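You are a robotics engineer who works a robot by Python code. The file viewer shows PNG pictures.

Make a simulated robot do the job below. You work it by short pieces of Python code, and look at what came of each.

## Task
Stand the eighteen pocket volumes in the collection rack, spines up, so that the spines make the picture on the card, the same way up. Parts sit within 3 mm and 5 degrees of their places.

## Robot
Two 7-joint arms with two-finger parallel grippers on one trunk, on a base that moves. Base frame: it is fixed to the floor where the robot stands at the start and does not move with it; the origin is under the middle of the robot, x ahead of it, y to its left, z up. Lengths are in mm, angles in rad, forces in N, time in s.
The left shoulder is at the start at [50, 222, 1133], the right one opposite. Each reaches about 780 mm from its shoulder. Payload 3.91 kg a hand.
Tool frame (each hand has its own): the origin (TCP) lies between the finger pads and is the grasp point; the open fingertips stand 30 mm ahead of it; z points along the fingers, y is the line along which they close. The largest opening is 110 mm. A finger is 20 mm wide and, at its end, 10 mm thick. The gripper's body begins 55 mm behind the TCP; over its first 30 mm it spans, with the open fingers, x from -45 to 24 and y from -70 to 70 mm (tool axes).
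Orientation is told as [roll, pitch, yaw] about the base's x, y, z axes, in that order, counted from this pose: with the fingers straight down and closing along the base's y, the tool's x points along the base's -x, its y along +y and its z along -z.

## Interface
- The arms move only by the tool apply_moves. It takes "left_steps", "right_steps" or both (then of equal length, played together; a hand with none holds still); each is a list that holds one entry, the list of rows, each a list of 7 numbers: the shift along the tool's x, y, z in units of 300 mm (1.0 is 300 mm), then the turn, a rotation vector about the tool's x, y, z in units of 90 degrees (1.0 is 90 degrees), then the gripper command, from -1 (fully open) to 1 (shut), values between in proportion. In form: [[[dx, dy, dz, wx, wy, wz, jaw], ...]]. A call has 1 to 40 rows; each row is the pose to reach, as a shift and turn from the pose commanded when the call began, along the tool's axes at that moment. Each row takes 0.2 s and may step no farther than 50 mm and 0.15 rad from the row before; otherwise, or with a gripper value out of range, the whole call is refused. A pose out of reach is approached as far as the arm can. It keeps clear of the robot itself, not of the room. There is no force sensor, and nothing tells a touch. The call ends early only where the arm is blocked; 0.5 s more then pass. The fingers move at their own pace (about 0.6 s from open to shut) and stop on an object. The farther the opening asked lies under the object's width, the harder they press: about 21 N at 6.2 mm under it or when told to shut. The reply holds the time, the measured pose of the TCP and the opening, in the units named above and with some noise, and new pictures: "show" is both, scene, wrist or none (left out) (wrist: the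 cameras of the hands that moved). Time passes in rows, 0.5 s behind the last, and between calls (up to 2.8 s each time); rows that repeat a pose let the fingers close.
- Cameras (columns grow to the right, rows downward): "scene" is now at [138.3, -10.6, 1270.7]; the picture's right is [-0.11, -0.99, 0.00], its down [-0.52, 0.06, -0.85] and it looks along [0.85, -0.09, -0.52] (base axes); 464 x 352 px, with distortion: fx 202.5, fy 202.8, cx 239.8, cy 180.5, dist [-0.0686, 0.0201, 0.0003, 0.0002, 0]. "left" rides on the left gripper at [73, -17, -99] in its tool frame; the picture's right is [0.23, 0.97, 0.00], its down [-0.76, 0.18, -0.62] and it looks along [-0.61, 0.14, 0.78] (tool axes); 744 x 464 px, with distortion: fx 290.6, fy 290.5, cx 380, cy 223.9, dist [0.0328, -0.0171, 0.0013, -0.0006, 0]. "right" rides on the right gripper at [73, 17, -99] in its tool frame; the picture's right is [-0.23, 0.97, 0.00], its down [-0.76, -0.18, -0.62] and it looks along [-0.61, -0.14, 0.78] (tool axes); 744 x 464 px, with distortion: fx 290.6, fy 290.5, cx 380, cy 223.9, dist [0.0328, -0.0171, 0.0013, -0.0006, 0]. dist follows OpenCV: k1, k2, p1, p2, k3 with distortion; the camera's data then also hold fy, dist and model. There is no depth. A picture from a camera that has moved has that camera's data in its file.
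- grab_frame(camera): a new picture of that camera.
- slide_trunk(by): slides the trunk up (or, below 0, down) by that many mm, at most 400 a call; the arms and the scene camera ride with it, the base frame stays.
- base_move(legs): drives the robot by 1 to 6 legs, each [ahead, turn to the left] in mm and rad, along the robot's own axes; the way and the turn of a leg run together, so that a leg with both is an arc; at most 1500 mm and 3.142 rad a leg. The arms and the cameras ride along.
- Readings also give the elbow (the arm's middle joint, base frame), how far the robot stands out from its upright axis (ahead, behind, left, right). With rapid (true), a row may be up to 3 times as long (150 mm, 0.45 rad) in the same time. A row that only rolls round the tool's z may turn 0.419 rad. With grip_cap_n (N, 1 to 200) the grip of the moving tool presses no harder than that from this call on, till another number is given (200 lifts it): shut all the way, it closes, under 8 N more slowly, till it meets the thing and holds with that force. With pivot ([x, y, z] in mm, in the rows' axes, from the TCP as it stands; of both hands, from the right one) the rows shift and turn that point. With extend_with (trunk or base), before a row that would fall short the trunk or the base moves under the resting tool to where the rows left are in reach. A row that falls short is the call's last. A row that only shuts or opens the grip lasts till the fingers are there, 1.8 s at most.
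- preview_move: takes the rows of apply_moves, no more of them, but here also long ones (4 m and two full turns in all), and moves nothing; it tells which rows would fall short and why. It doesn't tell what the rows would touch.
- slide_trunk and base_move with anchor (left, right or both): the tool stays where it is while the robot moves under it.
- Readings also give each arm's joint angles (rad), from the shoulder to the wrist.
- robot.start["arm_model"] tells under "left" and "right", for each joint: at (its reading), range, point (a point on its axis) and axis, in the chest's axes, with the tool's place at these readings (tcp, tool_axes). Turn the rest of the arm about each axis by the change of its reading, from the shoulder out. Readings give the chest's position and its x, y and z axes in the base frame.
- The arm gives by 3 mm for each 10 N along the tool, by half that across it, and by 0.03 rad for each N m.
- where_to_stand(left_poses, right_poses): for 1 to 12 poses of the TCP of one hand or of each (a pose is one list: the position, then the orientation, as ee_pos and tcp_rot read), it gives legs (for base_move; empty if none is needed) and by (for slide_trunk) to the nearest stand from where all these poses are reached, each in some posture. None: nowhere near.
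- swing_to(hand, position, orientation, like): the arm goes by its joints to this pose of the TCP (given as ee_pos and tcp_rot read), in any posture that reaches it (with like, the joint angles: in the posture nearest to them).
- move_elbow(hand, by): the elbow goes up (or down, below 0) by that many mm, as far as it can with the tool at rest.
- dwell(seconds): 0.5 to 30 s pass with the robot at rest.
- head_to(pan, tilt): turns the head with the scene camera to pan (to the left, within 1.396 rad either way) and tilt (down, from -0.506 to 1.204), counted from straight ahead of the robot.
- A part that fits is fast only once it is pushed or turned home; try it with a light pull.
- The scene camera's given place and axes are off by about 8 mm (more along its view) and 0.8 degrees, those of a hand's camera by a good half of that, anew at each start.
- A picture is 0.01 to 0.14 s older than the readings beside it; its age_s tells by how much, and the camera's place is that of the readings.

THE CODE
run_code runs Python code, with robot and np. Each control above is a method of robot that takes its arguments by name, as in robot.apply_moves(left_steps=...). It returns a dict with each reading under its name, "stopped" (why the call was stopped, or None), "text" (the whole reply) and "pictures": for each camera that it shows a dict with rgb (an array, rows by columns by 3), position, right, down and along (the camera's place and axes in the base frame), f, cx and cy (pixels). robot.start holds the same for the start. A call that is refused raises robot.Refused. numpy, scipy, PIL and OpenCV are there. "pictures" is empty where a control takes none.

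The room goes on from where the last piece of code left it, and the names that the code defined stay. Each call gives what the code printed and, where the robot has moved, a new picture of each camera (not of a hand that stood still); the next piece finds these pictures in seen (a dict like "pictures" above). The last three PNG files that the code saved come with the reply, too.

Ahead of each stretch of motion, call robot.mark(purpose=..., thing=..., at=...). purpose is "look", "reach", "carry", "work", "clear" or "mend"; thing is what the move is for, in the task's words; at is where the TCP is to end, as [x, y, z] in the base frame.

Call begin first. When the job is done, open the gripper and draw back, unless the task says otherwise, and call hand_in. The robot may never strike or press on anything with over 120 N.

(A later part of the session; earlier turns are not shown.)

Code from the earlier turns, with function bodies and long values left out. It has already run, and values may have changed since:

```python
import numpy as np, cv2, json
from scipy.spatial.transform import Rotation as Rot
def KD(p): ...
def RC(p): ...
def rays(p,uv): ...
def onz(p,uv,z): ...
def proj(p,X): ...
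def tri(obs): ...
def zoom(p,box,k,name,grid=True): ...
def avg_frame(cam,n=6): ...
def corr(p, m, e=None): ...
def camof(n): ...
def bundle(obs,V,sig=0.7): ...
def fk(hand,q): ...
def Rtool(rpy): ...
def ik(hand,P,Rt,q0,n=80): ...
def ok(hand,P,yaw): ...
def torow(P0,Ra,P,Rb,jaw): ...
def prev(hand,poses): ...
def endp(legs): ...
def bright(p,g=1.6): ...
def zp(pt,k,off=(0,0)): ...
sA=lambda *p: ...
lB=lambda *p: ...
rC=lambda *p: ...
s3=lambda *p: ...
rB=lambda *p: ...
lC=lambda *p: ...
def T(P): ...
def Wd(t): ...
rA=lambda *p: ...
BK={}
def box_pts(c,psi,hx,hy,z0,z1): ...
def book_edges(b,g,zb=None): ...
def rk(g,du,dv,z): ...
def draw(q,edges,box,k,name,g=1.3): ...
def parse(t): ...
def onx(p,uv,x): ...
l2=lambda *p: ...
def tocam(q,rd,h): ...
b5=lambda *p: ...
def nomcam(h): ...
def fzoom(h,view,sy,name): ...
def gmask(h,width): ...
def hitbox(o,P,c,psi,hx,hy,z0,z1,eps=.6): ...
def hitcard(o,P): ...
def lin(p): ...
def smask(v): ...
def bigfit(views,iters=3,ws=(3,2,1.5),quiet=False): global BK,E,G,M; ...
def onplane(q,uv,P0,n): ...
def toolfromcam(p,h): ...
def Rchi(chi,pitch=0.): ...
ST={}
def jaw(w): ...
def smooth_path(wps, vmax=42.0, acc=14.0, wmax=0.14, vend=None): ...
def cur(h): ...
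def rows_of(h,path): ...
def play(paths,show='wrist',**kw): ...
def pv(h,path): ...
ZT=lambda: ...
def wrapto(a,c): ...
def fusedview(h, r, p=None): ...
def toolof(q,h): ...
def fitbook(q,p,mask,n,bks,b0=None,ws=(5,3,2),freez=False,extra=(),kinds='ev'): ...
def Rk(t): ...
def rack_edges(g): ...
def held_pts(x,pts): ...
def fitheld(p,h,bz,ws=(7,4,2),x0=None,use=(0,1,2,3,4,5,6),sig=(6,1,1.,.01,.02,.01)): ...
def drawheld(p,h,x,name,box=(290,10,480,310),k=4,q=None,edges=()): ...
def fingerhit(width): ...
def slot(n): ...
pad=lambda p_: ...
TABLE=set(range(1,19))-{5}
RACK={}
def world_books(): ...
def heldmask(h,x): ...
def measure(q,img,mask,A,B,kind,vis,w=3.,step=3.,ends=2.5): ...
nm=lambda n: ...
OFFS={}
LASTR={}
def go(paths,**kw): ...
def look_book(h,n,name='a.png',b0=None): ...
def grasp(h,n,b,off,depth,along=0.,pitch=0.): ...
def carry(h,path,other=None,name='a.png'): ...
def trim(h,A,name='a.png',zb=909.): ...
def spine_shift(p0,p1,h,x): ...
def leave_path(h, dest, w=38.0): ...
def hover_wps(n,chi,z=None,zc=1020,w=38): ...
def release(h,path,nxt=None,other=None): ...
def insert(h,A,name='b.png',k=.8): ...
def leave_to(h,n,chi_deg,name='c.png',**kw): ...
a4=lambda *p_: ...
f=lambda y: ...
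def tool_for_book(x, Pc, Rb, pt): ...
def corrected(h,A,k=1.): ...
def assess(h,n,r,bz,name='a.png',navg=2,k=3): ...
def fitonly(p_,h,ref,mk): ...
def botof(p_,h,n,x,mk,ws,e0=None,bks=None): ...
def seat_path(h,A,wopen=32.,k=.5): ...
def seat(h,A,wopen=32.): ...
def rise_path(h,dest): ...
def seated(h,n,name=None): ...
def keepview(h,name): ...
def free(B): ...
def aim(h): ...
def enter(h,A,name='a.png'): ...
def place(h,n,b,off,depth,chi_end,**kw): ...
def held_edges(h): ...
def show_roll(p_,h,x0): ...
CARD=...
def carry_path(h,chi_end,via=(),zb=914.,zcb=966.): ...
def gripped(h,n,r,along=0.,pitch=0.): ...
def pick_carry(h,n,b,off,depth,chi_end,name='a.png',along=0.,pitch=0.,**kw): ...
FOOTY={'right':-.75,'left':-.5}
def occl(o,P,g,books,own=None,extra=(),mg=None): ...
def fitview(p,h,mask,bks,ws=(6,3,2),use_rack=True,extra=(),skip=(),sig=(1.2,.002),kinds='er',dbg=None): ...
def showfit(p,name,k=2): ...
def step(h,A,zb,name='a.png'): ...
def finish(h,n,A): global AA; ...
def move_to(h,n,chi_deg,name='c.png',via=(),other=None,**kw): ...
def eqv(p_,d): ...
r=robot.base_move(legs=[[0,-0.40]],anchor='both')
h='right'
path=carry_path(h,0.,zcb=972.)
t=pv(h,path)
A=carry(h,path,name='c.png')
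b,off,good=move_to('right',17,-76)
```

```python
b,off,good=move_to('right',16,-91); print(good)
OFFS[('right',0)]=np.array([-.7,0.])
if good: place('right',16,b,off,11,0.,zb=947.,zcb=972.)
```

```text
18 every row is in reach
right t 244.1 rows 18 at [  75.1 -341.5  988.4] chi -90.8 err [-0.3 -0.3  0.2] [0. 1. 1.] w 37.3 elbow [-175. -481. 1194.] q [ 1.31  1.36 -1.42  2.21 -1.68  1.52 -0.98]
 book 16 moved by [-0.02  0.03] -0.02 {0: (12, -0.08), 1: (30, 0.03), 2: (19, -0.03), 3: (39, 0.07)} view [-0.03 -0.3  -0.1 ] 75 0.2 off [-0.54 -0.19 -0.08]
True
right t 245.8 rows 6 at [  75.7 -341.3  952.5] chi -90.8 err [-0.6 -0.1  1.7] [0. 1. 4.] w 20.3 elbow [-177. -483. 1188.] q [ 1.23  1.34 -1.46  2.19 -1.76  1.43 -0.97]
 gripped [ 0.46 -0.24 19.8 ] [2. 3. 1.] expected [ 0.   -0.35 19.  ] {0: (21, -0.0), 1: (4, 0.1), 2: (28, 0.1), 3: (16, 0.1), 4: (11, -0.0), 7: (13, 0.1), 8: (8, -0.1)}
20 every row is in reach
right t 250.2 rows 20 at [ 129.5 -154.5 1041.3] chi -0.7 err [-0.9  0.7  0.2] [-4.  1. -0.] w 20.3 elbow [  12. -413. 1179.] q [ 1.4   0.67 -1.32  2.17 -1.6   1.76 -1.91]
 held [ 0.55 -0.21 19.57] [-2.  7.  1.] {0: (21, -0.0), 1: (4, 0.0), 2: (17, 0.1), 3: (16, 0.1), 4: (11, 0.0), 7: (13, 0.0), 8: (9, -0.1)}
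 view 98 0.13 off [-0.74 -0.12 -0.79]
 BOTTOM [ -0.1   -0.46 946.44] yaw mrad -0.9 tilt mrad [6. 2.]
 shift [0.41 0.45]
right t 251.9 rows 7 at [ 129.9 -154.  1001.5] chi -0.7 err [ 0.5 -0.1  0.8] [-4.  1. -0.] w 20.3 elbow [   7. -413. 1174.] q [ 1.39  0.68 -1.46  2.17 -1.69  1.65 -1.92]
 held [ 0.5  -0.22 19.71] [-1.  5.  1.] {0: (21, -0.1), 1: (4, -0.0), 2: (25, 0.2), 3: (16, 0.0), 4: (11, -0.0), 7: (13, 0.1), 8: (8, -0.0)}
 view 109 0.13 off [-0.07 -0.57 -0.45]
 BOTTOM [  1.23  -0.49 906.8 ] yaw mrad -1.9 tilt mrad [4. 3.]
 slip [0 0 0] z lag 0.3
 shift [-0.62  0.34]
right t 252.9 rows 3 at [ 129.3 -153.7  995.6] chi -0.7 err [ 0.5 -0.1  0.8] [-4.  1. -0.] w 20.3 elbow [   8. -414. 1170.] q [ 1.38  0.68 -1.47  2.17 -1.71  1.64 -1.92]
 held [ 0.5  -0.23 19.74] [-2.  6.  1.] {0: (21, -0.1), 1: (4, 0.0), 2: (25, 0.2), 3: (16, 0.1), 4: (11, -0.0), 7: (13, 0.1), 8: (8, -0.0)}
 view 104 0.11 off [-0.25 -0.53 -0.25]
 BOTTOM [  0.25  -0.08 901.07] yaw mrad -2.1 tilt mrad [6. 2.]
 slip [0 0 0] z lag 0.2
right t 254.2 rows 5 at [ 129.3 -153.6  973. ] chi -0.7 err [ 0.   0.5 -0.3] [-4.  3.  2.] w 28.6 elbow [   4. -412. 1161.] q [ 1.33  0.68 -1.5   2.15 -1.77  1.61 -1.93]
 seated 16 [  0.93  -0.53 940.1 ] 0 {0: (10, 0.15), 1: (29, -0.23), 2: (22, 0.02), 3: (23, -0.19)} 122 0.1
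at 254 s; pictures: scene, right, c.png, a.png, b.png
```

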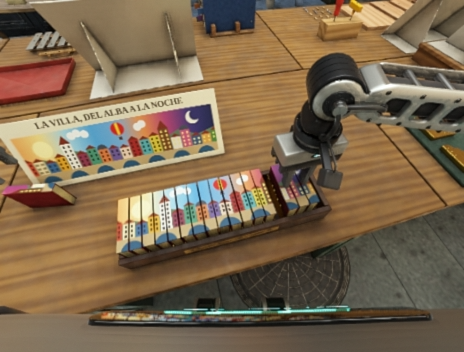

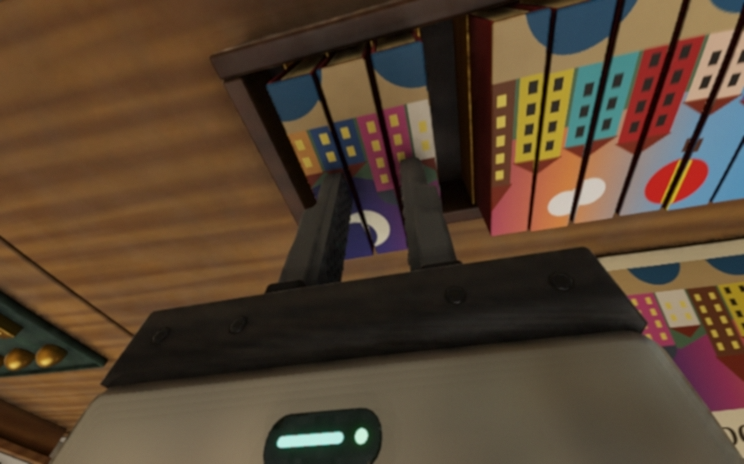

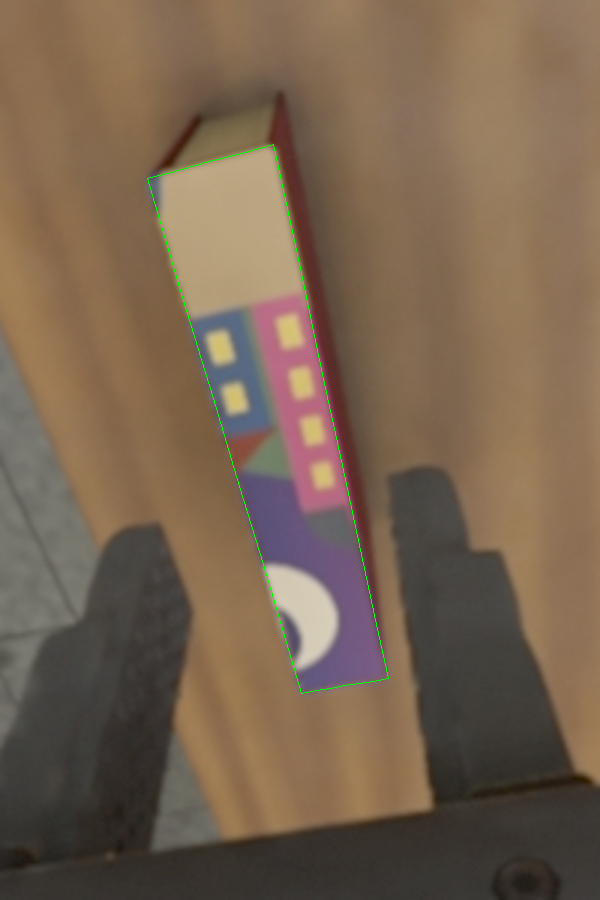

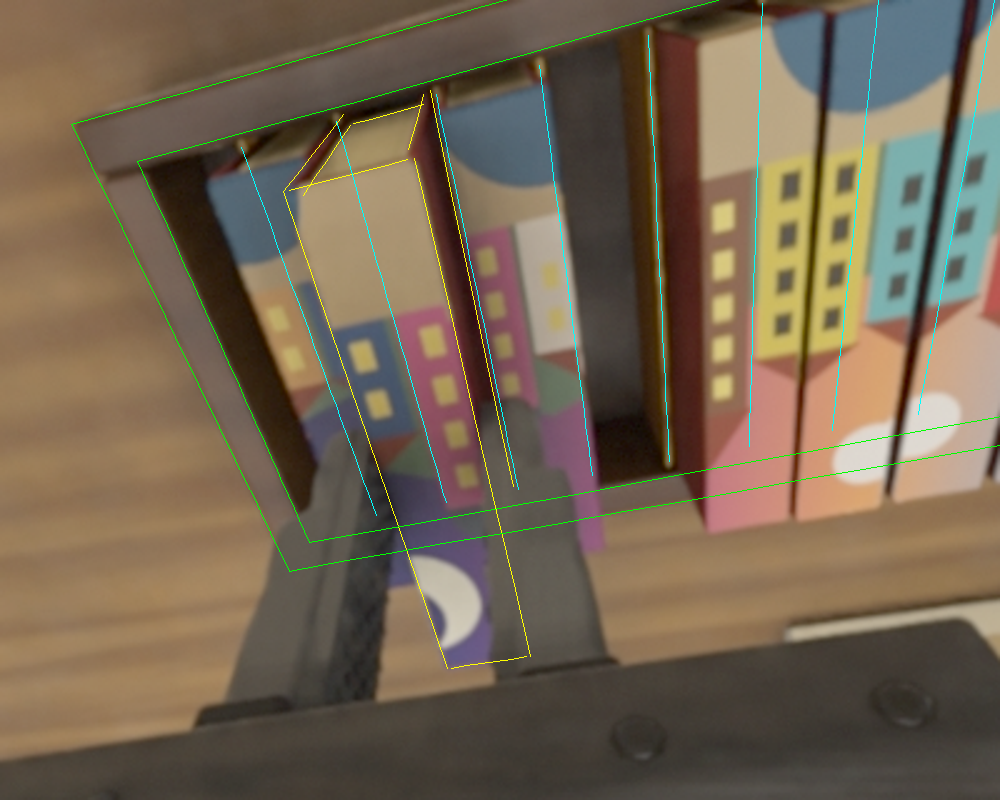

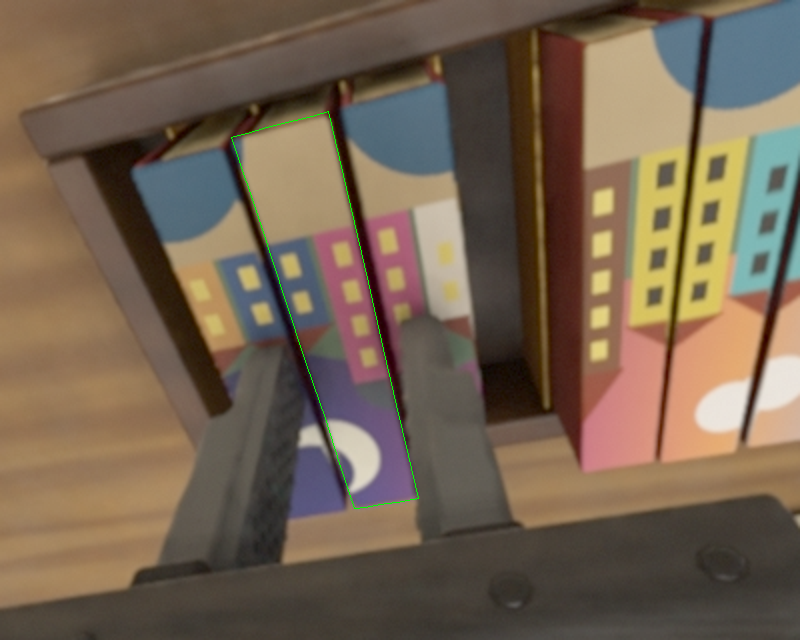

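```python
import inspect
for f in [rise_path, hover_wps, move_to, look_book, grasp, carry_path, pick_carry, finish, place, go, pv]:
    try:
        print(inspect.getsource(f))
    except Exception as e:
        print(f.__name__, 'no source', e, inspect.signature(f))
print(cur('left'), cur('right'))
print(BK[14], BK[18], slot(14), slot(18), CARD)
```

```text
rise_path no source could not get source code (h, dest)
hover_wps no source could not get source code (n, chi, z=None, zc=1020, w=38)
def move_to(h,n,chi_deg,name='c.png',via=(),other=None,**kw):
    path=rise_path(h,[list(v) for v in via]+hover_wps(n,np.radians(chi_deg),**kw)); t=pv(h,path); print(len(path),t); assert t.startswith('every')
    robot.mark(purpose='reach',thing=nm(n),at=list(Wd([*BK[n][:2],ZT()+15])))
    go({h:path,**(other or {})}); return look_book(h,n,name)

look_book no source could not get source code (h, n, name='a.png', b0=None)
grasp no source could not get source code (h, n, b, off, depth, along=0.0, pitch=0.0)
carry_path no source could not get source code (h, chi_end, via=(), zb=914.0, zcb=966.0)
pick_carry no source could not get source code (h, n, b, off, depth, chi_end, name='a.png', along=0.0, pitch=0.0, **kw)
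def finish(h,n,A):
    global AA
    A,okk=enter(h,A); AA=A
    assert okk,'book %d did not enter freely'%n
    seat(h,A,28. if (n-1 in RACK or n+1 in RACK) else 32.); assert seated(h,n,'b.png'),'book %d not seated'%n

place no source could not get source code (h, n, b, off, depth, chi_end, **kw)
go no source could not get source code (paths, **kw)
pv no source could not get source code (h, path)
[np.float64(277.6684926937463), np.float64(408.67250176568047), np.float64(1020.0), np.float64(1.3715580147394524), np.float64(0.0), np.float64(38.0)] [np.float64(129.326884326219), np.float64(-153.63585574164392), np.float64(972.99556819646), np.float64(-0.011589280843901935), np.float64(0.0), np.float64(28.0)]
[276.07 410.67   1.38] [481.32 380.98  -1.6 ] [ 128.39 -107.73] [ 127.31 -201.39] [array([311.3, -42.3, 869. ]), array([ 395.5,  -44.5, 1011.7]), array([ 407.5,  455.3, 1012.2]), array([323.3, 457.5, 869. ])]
at 254 s; pictures: none, as the robot has not moved
```

```python
pr=rise_path('right',[[150,-450,1080,-0.6,0,60,0]])
print(len(pr),pv('right',pr))
print(np.round(np.array(pr),2))
print(hover_wps(14,np.radians(79)))
pl=smooth_path([cur('left')+[0]]+[[276.1,410.7,ZT()+55,np.radians(79),0,38,0]]) if False else None
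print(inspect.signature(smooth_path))
p2=rise_path('left',hover_wps(14,np.radians(79)))
print(np.round(np.array(p2),2))
```

```text
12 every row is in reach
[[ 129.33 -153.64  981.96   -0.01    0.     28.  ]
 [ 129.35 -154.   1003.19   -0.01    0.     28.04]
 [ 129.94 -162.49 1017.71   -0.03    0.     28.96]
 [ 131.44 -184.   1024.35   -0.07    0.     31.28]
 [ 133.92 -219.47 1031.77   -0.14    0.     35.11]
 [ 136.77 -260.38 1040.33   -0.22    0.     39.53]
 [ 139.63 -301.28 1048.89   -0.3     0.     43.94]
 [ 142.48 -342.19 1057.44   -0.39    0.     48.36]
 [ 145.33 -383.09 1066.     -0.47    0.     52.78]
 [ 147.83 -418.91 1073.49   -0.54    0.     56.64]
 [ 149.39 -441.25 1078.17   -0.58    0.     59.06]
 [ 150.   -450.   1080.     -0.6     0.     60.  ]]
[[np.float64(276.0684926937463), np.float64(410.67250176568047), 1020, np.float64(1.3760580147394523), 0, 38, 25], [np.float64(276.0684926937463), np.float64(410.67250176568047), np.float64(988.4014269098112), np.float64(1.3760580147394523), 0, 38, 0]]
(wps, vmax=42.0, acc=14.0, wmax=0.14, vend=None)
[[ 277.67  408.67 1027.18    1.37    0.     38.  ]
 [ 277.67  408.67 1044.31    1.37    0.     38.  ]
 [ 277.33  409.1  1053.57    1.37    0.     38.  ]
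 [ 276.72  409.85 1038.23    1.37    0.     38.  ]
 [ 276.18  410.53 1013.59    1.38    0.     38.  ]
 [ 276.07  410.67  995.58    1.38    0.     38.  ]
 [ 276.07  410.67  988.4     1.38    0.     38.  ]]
at 254 s; pictures: scene
```

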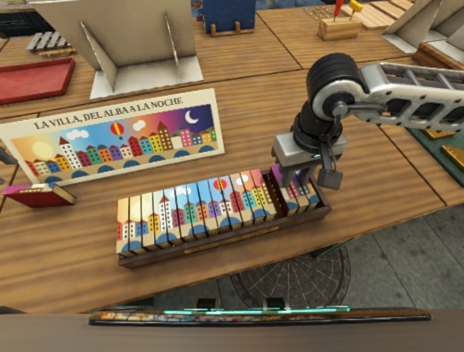

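```python
c=cur('left')
pl=smooth_path([list(c)+[0],[276.1,410.7,ZT()+55,np.radians(78.8),0,38,0]])
print(np.round(np.array(pl),2)); print(pv('left',pl))
robot.mark(purpose='reach',thing=nm(14),at=list(Wd([276.1,410.7,ZT()+15])))
go({'left':pl,'right':pr})
b,off,good=look_book('left',14,'c.png'); print(b,off,good)
```

```text
[[ 277.29  409.16 1012.37    1.37    0.     38.  ]
 [ 276.48  410.21  996.04    1.37    0.     38.  ]
 [ 276.1   410.7   988.4     1.38    0.     38.  ]]
every row is in reach
left t 257.1 rows 12 at [276.1 410.7 988.4] chi 78.8 err [ 1.1 -1.9  1.1] [-1. -2. -8.] w 37.3 elbow [  17.  530. 1199.] q [ 2.08  1.66 -2.17  1.88  1.5  -1.49  1.88]
right t 257.1 rows 12 at [ 150. -450. 1080.] chi -34.4 err [-2.9  0.1  2.7] [-0.  1.  1.] w 59.5 elbow [-136. -480. 1214.] q [ 1.5   1.22 -1.31  1.67 -1.57  1.77 -2.36]
 book 14 moved by [0.   0.04] -0.07 {0: (12, 0.14), 1: (40, -0.05), 2: (19, 0.09), 3: (36, -0.2)} view [ 0.37 -1.44 -0.44] 79 0.29 off [ 1.2  -3.01  0.34]
[276.07 410.72   1.37] [ 1.2  -3.01  0.34] True
at 257 s; pictures: scene, right, left, c.png
```

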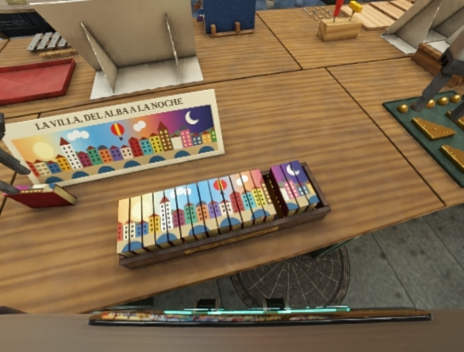

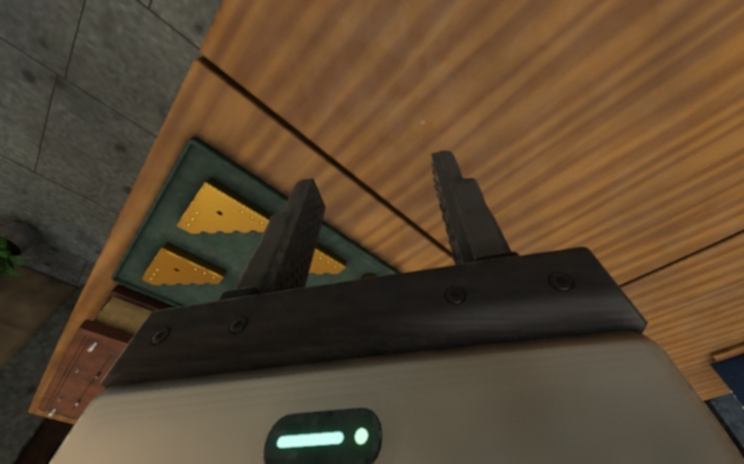

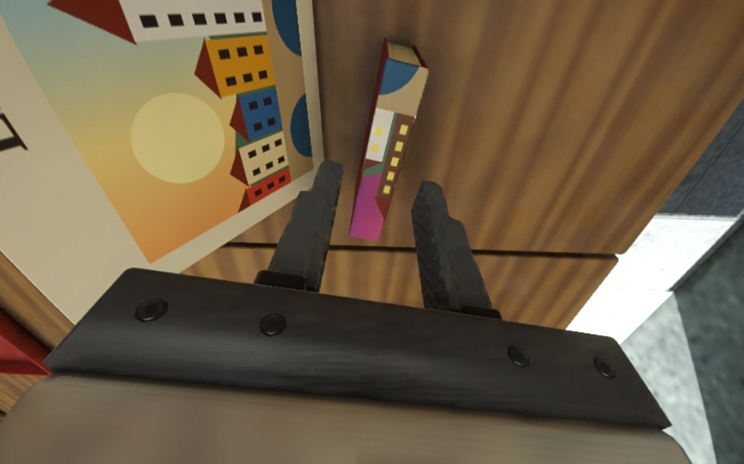

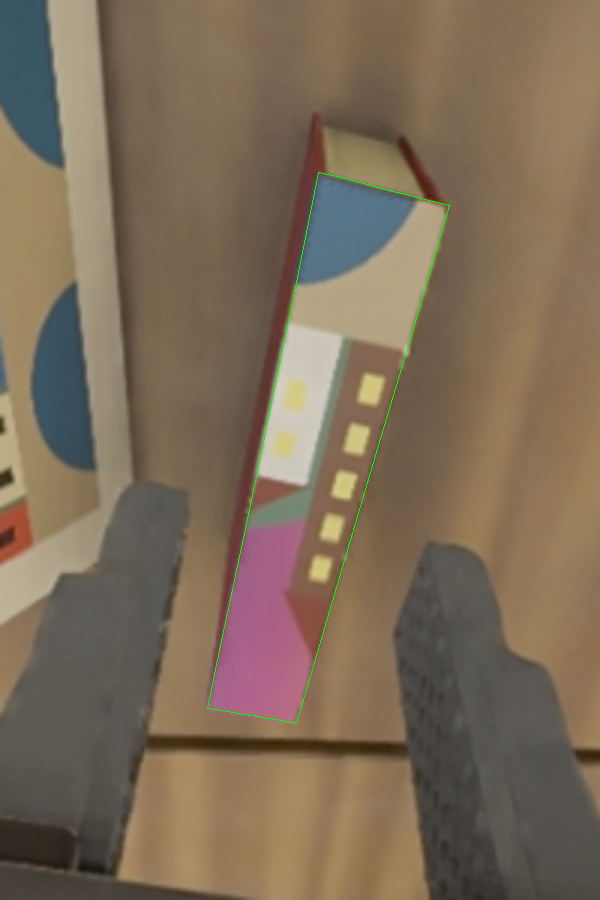

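```python
A=pick_carry('left',14,b,off,11,0.,zb=947.,zcb=972.)
print(A)
```

```text
left t 258.8 rows 6 at [274.9 413.7 952.1] chi 78.8 err [ 0.1 -2.  -0.2] [ 2. -1. -8.] w 20.5 elbow [  18.  530. 1205.] q [ 2.    1.64 -2.23  1.85  1.48 -1.36  1.87]
 gripped [-0.11 -0.09 18.33] [ 6. -4.  4.] expected [ 0.   -0.05 19.  ] {0: (23, 0.1), 1: (8, -0.1), 2: (16, -0.0), 3: (30, 0.2), 4: (12, 0.1), 7: (14, 0.1), 8: (8, 0.1)}
22 every row is in reach
left t 263.6 rows 22 at [ 129.6 -107.5 1039.9] chi -0.4 err [-0.5 -0.3  0.8] [-2.  2. -3.] w 20.5 elbow [ 216.  162. 1287.] q [ 1.82  0.05 -1.75  1.78  1.79 -1.36  1.94]
 held [-0.11 -0.12 18.3 ] [ 6. -2.  4.] {0: (23, 0.1), 1: (8, -0.0), 2: (16, -0.2), 3: (30, 0.3), 4: (12, 0.1), 7: (14, 0.2), 8: (9, -0.0)}
 view 132 0.11 off [-0.45 -1.07  0.15]
 BOTTOM [  0.88  -1.64 947.18] yaw mrad -0.7 tilt mrad [-0.  8.]
{'p': {'position': array([ 610.92,   18.87, 1139.74]), 'right': array([-0.06,  1.  , -0.  ]), 'down': array([0.78, 0.04, 0.62]), 'along': array([ 0.62,  0.03, -0.78]), 'f': 290.6, 'cx': 380.0, 'cy': 223.9, 'fy': 290.5, 'dist': array([ 0.03, -0.02,  0.  , -0.  ,  0.  ]), 'model': 'radial', 'age_s': 0.032, 'rgb': array([[[ 92,  66,  41],
        [ 92,  67,  41],
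        [ 92,  66,  41],
        ...,
        [ 50,  52,  52],
        [ 49,  52,  52],
        [ 51,  54,  53]],

       [[ 94,  67,  42],
        [ 93,  67,  41],
        [ 93,  67,  41],
        ...,
        [ 49,  51,  50],
        [ 49,  51,  51],
        [ 50,  52,  52]],

       [[ 94,  68,  41],
        [ 95,  69,  42],
        [ 93,  67,  40],
        ...,
        [ 48,  51,  50],
        [ 48,  51,  50],
        [ 51,  54,  53]],

       ...,

       [[136, 124, 101],
        [136, 124, 100],
        [136, 123, 100],
        ...,
        [119, 104,  77],
        [122, 107,  80],
        [126, 111,  83]],

       [[138, 125, 102],
        [136, 124, 100],
        [135, 123, 100],
        ...,
        [120, 105,  78],
        [122, 108,  81],
        [125, 111,  83]],

       [[137, 125, 101],
        [135, 123,  98],
        [135, 122,  99],
        ...,
        [117, 102,  76],
        [120, 106,  79],
        [121, 108,  80]]], shape=(464, 744, 3), dtype=uint8), 'spread': array([0., 0., 0.]), 'spread_a': array([0., 0., 0.]), 'lin': array([[[0.2 , 0.12, 0.05],
        [0.2 , 0.12, 0.05],
        [0.2 , 0.12, 0.05],
        ...,
        [0.07, 0.08, 0.08],
        [0.07, 0.08, 0.08],
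        [0.08, 0.08, 0.08]],

       [[0.2 , 0.12, 0.06],
        [0.2 , 0.12, 0.05],
        [0.2 , 0.12, 0.05],
        ...,
        [0.07, 0.08, 0.07],
        [0.07, 0.08, 0.08],
        [0.07, 0.08, 0.08]],

       [[0.2 , 0.12, 0.05],
        [0.21, 0.12, 0.06],
        [0.2 , 0.12, 0.05],
        ...,
        [0.07, 0.08, 0.07],
        [0.07, 0.08, 0.07],
        [0.08, 0.08, 0.08]],

       ...,

       [[0.37, 0.32, 0.23],
        [0.37, 0.32, 0.22],
        [0.37, 0.31, 0.22],
        ...,
        [0.3 , 0.24, 0.15],
        [0.31, 0.25, 0.16],
        [0.32, 0.26, 0.17]],

       [[0.37, 0.32, 0.23],
        [0.37, 0.32, 0.22],
        [0.36, 0.31, 0.22],
        ...,
        [0.3 , 0.24, 0.15],
        [0.31, 0.25, 0.16],
        [0.32, 0.26, 0.17]],

       [[0.37, 0.32, 0.23],
        [0.36, 0.31, 0.22],
        [0.36, 0.31, 0.22],
        ...,
        [0.29, 0.23, 0.14],
        [0.3 , 0.25, 0.15],
        [0.3 , 0.25, 0.16]]], shape=(464, 744, 3), dtype=float32)}, 'q': {'position': array([ 609.75,   18.74, 1135.55]), 'right': array([-0.06,  1.  , -0.01]), 'down': array([0.78, 0.05, 0.62]), 'along': array([ 0.62,  0.03, -0.78]), 'f': 290.6, 'cx': 380.0, 'cy': 223.9, 'fy': 290.5, 'dist': array([ 0.03, -0.02,  0.  , -0.  ,  0.  ]), 'model': 'radial', 'age_s': 0.032, 'rgb': array([[[ 92,  66,  41],
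        [ 92,  67,  41],
        [ 92,  66,  41],
        ...,
        [ 50,  52,  52],
        [ 49,  52,  52],
        [ 51,  54,  53]],

       [[ 94,  67,  42],
        [ 93,  67,  41],
        [ 93,  67,  41],
        ...,
        [ 49,  51,  50],
        [ 49,  51,  51],
        [ 50,  52,  52]],

       [[ 94,  68,  41],
        [ 95,  69,  42],
        [ 93,  67,  40],
        ...,
        [ 48,  51,  50],
        [ 48,  51,  50],
        [ 51,  54,  53]],

       ...,

       [[136, 124, 101],
        [136, 124, 100],
        [136, 123, 100],
        ...,
        [119, 104,  77],
        [122, 107,  80],
        [126, 111,  83]],

       [[138, 125, 102],
        [136, 124, 100],
        [135, 123, 100],
        ...,
        [120, 105,  78],
        [122, 108,  81],
        [125, 111,  83]],

       [[137, 125, 101],
        [135, 123,  98],
        [135, 122,  99],
        ...,
        [117, 102,  76],
        [120, 106,  79],
        [121, 108,  80]]], shape=(464, 744, 3), dtype=uint8), 'spread': array([0., 0., 0.]), 'spread_a': array([0., 0., 0.]), 'lin': array([[[0.2 , 0.12, 0.05],
        [0.2 , 0.12, 0.05],
        [0.2 , 0.12, 0.05],
        ...,
        [0.07, 0.08, 0.08],
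        [0.07, 0.08, 0.08],
        [0.08, 0.08, 0.08]],

       [[0.2 , 0.12, 0.06],
        [0.2 , 0.12, 0.05],
        [0.2 , 0.12, 0.05],
        ...,
        [0.07, 0.08, 0.07],
        [0.07, 0.08, 0.08],
        [0.07, 0.08, 0.08]],

       [[0.2 , 0.12, 0.05],
        [0.21, 0.12, 0.06],
        [0.2 , 0.12, 0.05],
        ...,
        [0.07, 0.08, 0.07],
        [0.07, 0.08, 0.07],
        [0.08, 0.08, 0.08]],

       ...,

       [[0.37, 0.32, 0.23],
        [0.37, 0.32, 0.22],
        [0.37, 0.31, 0.22],
        ...,
        [0.3 , 0.24, 0.15],
        [0.31, 0.25, 0.16],
        [0.32, 0.26, 0.17]],

       [[0.37, 0.32, 0.23],
        [0.37, 0.32, 0.22],
        [0.36, 0.31, 0.22],
        ...,
        [0.3 , 0.24, 0.15],
        [0.31, 0.25, 0.16],
        [0.32, 0.26, 0.17]],

       [[0.37, 0.32, 0.23],
        [0.36, 0.31, 0.22],
        [0.36, 0.31, 0.22],
        ...,
        [0.29, 0.23, 0.14],
        [0.3 , 0.25, 0.15],
        [0.3 , 0.25, 0.16]]], shape=(464, 744, 3), dtype=float32)}, 'e': array([ 0.15, -1.09, -0.52,  0.  , -0.  , -0.  ]), 'x': array([-0.11, -0.12, 18.3 ,  0.01, -0.  ,  0.  ]), 'sup': {0: (23, 0.1), 1: (8, -0.0), 2: (16, -0.2), 3: (30, 0.3), 4: (12, 0.1), 7: (14, 0.2), 8: (9, -0.0)}, 'mk': array([[0, 0, 0, ..., 0, 0, 0],
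       [0, 0, 0, ..., 0, 0, 0],
       [0, 0, 0, ..., 0, 0, 0],
       ...,
       [1, 1, 1, ..., 1, 1, 1],
       [1, 1, 1, ..., 1, 1, 1],
       [1, 1, 1, ..., 1, 1, 1]], shape=(464, 744), dtype=uint8), 'bot': array([  0.88,  -1.64, 947.18]), 'yaw': np.float64(-0.0006972622769380282), 'tilt': array([-0.  ,  0.01]), 'P': array([ 129.17, -108.59, 1040.02]), 'cnt': 132, 'med': 0.1118972290533356}
at 264 s; pictures: scene, left, a.png
```

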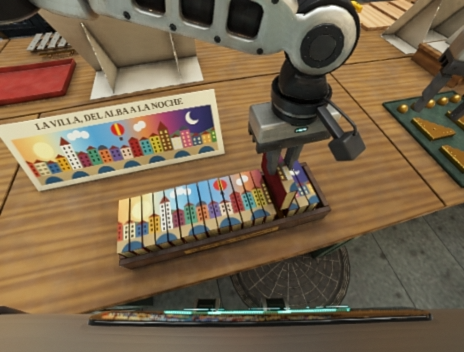

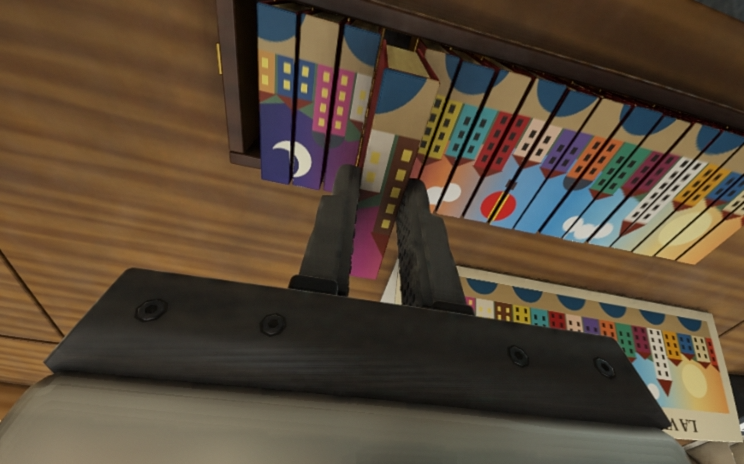

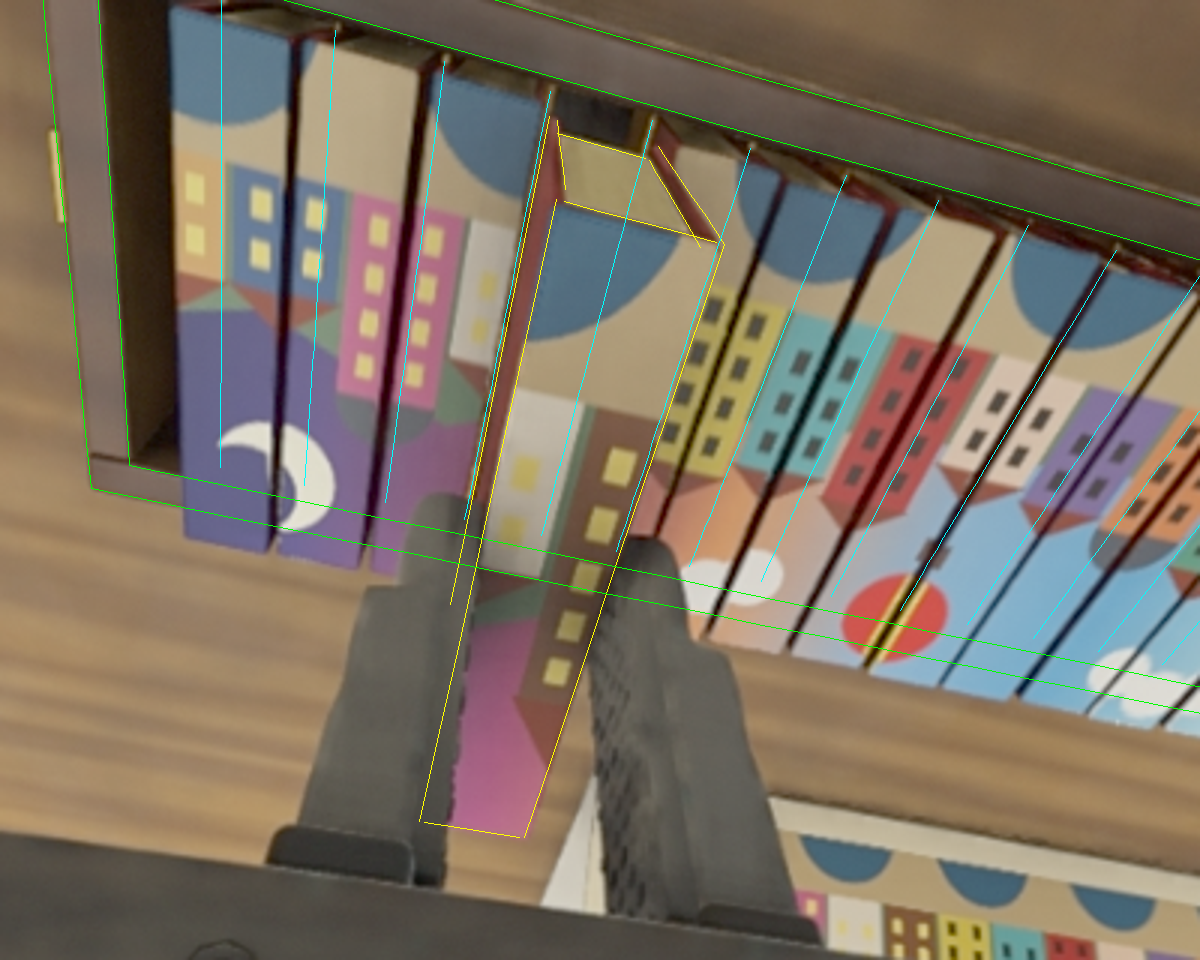

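```python
finish('left',14,A)
print(TABLE,RACK,cur('left'))
```

```text
shift [-0.57  1.65]
left t 265.4 rows 7 at [ 129.1 -105.9  999.3] chi -0.4 err [ 1.6 -1.2  0. ] [-4.  3. -1.] w 20.5 elbow [ 219.  156. 1268.] q [ 1.78  0.03 -1.83  1.78  1.73 -1.28  1.96]
 held [-0.16 -0.14 18.5 ] [ 5. -3.  4.] {0: (23, 0.1), 1: (8, -0.2), 2: (16, -0.0), 3: (31, 0.0), 4: (12, 0.1), 7: (14, 0.1), 8: (8, -0.1)}
 view 126 0.1 off [ 0.31 -1.34 -0.51]
 BOTTOM [  1.01  -0.35 905.73] yaw mrad 0.9 tilt mrad [1. 9.]
 slip [0 0 0] z lag -0.7
 shift [0.   0.24]
left t 266.2 rows 3 at [ 129.1 -105.6  994.5] chi -0.4 err [-0.  -1.5  0.4] [-2.  2. -1.] w 20.5 elbow [ 223.  153. 1262.] q [ 1.77  0.03 -1.84  1.78  1.72 -1.27  1.96]
 held [-0.14 -0.13 18.42] [ 6. -3.  4.] {0: (23, 0.1), 1: (8, -0.2), 2: (16, -0.1), 3: (29, 0.0), 4: (12, 0.1), 7: (14, 0.1), 8: (8, 0.0)}
 view 124 0.1 off [ 0.06 -1.8  -0.64]
 BOTTOM [  0.75  -0.41 900.85] yaw mrad 0.6 tilt mrad [1. 7.]
 slip [0 0 0] z lag -0.1
left t 267.5 rows 5 at [ 128.8 -105.4  973.4] chi -0.4 err [1.1 0.1 0.4] [-3.  1. -7.] w 28.4 elbow [ 220.  156. 1257.] q [ 1.73  0.02 -1.88  1.78  1.67 -1.24  1.97]
 seated 14 [  0.52   0.2  940.9 ] -10 {0: (11, 0.26), 1: (16, -0.54), 2: (22, 0.08), 3: (40, -0.26)} 164 0.17
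{18} {5: array([130.83, 103.01,  -0.01]), 1: array([131.92, 196.67,  -0.01]), 3: array([131.38, 149.84,  -0.01]), 13: array([128.66, -84.31,  -0.01]), 11: array([129.21, -37.48,  -0.01]), 9: array([129.75,   9.35,  -0.01]), 7: array([130.29,  56.18,  -0.01]), 10: array([129.48, -14.07,  -0.01]), 2: array([131.65, 173.25,  -0.01]), 8: array([130.02,  32.76,  -0.01]), 4: array([131.11, 126.42,  -0.01]), 6: array([130.56,  79.59,  -0.01]), 12: array([128.94, -60.9 ,  -0.01]), 15: array([ 128.12, -131.14,   -0.01]), 17: array([ 127.58, -177.97,   -0.01]), 16: array([ 127.85, -154.56,   -0.01]), 14: array([ 128.39, -107.73,   -0.01])} [np.float64(128.83404702363447), np.float64(-105.42983789896621), np.float64(973.3844170731982), np.float64(-0.007589280843901935), np.float64(0.0), np.float64(28.0)]
at 268 s; pictures: scene, left, a.png, b.png
```

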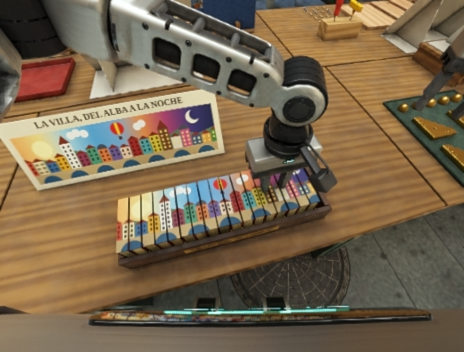

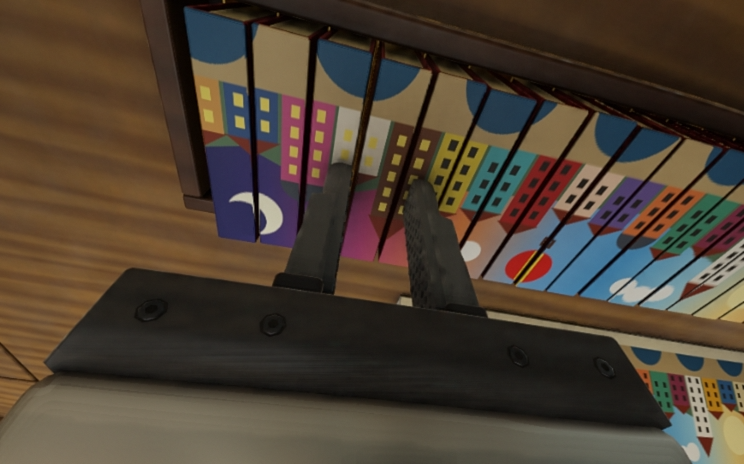

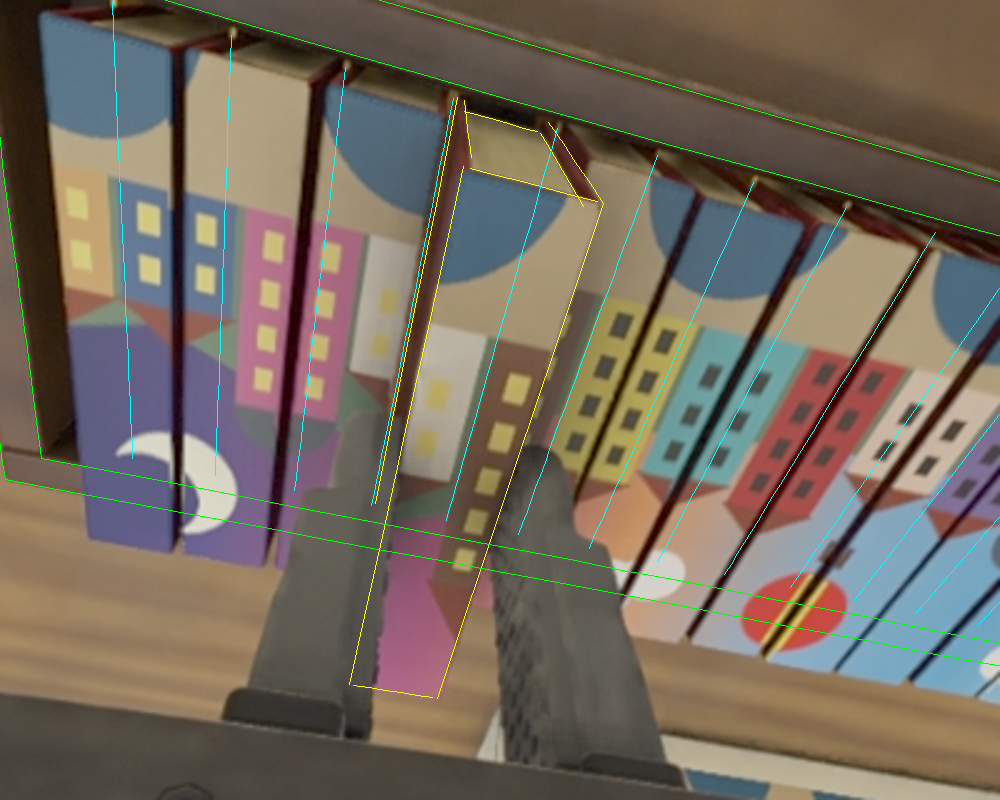

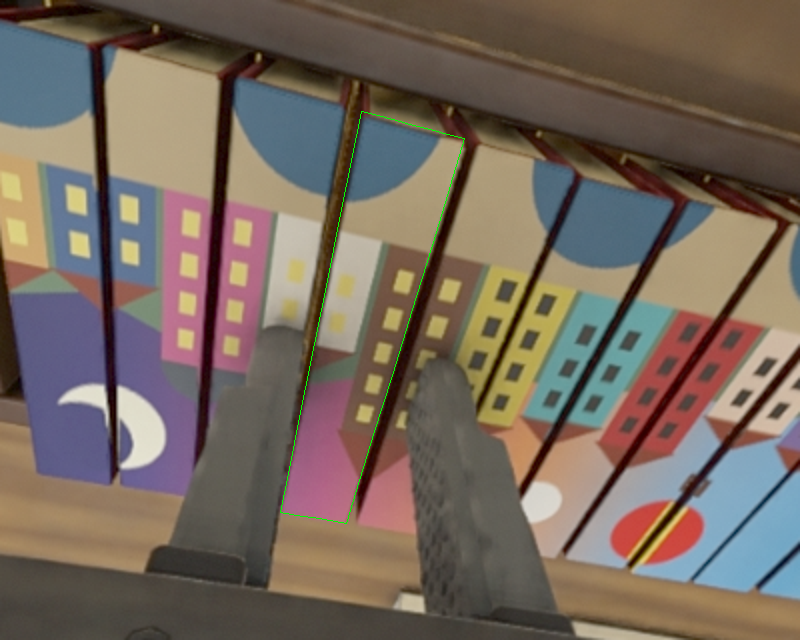

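```python
c=cur('left')
wps=[list(c)+[0],[c[0],c[1],1010,c[3],0,28,18],[330,170,1095,np.radians(-55),0,36,120],[481,381,1095,np.radians(-91),0,38,35],[481,381,1048,np.radians(-91),0,38,0]]
p18=smooth_path(wps); print(np.round(np.array(p18),2)); print(pv('left',p18))
```

```text
[[ 128.83 -105.43  982.14   -0.01    0.     28.  ]
 [ 129.67 -104.28 1001.17   -0.01    0.     28.03]
 [ 136.25  -95.28 1012.72   -0.04    0.     28.29]
 [ 150.89  -75.24 1019.32   -0.11    0.     28.88]
 [ 172.89  -45.11 1028.61   -0.22    0.     29.75]
 [ 196.55  -12.72 1038.61   -0.33    0.     30.69]
 [ 220.21   19.68 1048.61   -0.44    0.     31.63]
 [ 243.87   52.08 1058.61   -0.55    0.     32.57]
 [ 267.54   84.49 1068.55   -0.66    0.     33.51]
 [ 291.33  117.15 1077.26   -0.77    0.     34.37]
 [ 315.27  150.13 1084.25   -0.88    0.     35.13]
 [ 339.29  183.35 1089.51   -0.99    0.     35.78]
 [ 363.38  216.77 1093.01   -1.1     0.     36.32]
 [ 387.47  250.32 1094.77   -1.2     0.     36.75]
 [ 411.54  283.94 1095.     -1.3     0.     37.08]
 [ 435.6   317.56 1095.     -1.4     0.     37.4 ]
 [ 457.71  348.45 1095.     -1.49    0.     37.69]
 [ 472.05  368.5  1091.02   -1.55    0.     37.88]
 [ 479.31  378.64 1077.26   -1.58    0.     37.98]
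 [ 481.    381.   1056.75   -1.59    0.     38.  ]
 [ 481.    381.   1048.     -1.59    0.     38.  ]]
every row is in reach
at 268 s; pictures: scene
```

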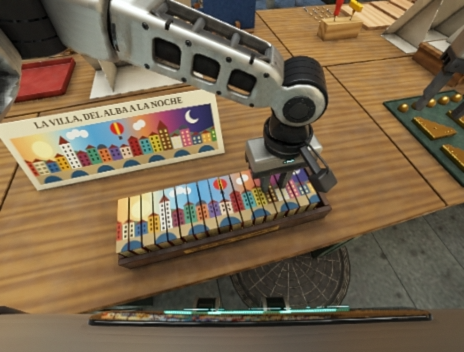

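```python
robot.mark(purpose='reach',thing=nm(18),at=list(Wd([481,381,ZT()+19])))
go({'left':p18})
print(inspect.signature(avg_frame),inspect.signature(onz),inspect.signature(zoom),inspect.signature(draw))
```

```text
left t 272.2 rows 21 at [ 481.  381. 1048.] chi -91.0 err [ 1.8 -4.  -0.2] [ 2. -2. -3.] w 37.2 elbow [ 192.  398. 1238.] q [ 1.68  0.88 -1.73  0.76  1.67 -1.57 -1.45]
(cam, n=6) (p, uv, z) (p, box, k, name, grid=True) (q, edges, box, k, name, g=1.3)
at 272 s; pictures: scene, left
```

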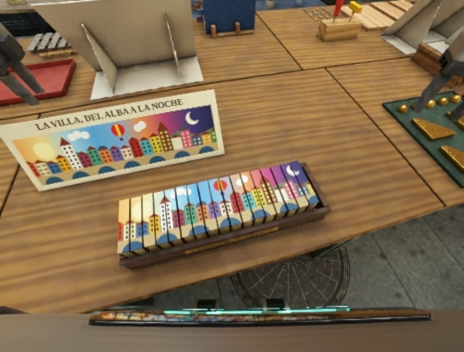

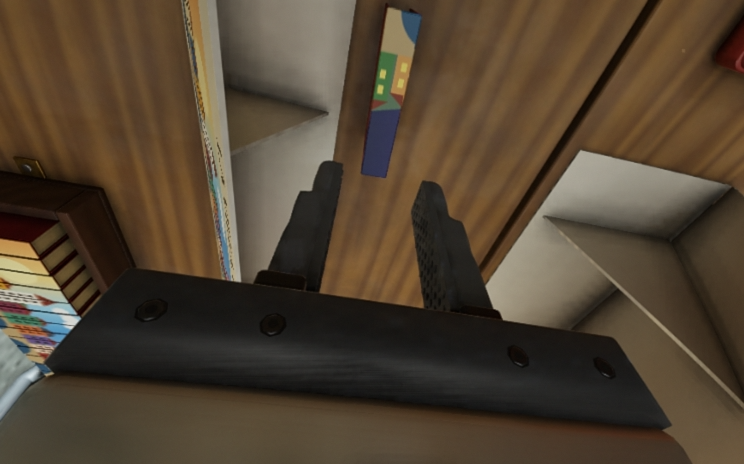

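```python
p=avg_frame('left')
zoom(p,(300,0,480,200),5,'z.png')
for uv in [(386,7),(421,13),(386,177),(362,174)]:
    r=onz(p,uv,ZT()); print(uv,r, T(r))
for uv in [(215,2),(224,100),(232,200),(240,280)]:
    r=onz(p,uv,1012); print('card',uv,T(r))
for uv in [(356,2),(345,80),(334,158),(327,113)]:
    r=onz(p,uv,861); print('foot',uv,T(r))
```

```text
(386, 7) [[1112.39  512.63  933.4 ]] [[469.99 445.34 933.4 ]]
(421, 13) [[1133.27  510.76  933.4 ]] [[490.89 446.9  933.4 ]]
(386, 177) [[1119.01  400.17  933.4 ]] [[494.88 335.47 933.4 ]]
(362, 174) [[1099.01  402.06  933.4 ]] [[474.84 334.07 933.4 ]]
card (215, 2) [[ 406.46  435.92 1012.  ]]
card (224, 100) [[ 405.56  400.67 1012.  ]]
card (232, 200) [[ 403.58  346.22 1012.  ]]
card (240, 280) [[ 402.5   277.76 1012.  ]]
foot (356, 2) [[448.26 441.27 861.  ]]
foot (345, 80) [[447.22 384.57 861.  ]]
foot (334, 158) [[445.87 306.86 861.  ]]
foot (327, 113) [[434.15 352.16 861.  ]]
at 272 s; pictures: z.png
```

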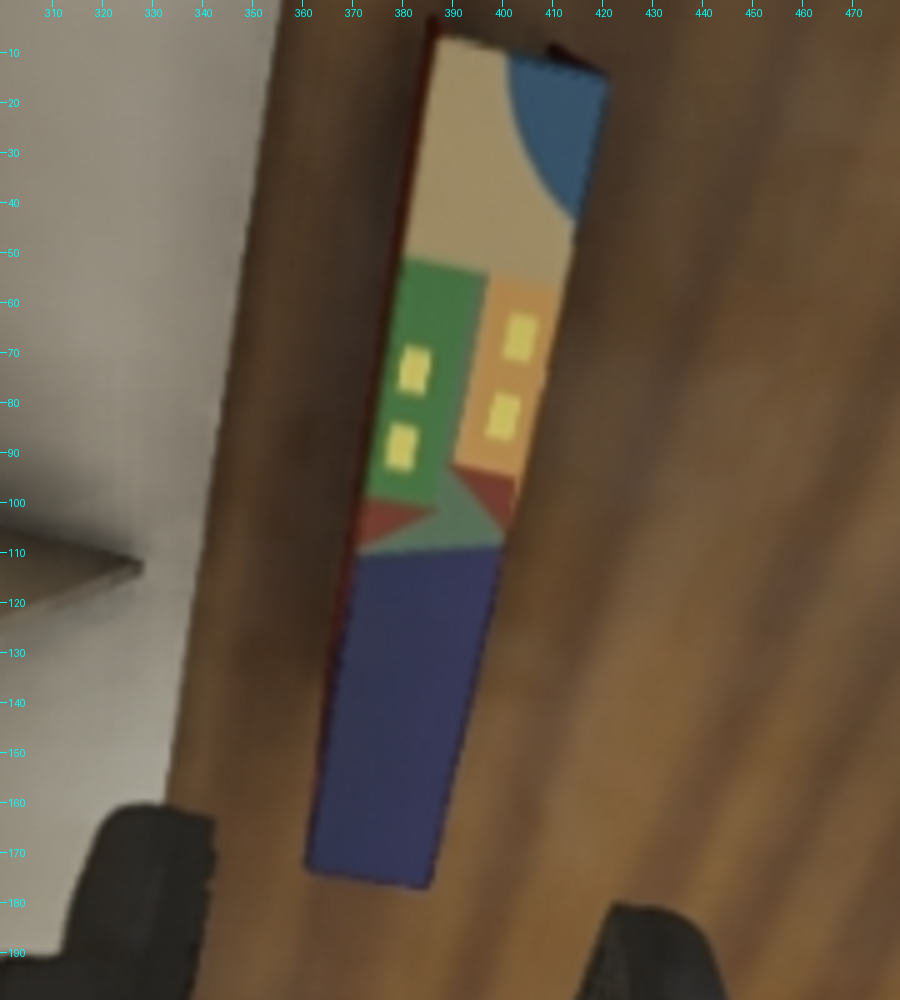

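```python
BK[18]=np.array([482.6,390.4,np.radians(-87.7)])
c=cur('left')
pl=smooth_path([list(c)+[0],[482.6,390.4,ZT()+55,np.radians(-87.7),0,38,0]])
print(pv('left',pl))
robot.mark(purpose='reach',thing=nm(18),at=list(Wd([482.6,390.4,ZT()+19])))
go({'left':pl})
b,off,good=look_book('left',18,'c.png'); print(b,off,good)
```

```text
every row is in reach
left t 273.4 rows 4 at [482.6 390.4 988.4] chi -87.7 err [ 1.5 -2.2  1.1] [ 1. -2. -7.] w 37.2 elbow [ 198.  392. 1210.] q [ 1.59  0.85 -1.8   0.68  1.74 -1.45 -1.46]
 book 18 moved by [-0.12  0.01] -0.83 {0: (12, -0.14), 1: (31, -0.13), 2: (16, -0.02), 3: (34, -0.05)} view [-1.36 -0.46  0.43] 88 0.51 off [ 0.56 -2.83  0.78]
[482.48 390.41  -1.55] [ 0.56 -2.83  0.78] True
at 273 s; pictures: scene, left, c.png
```

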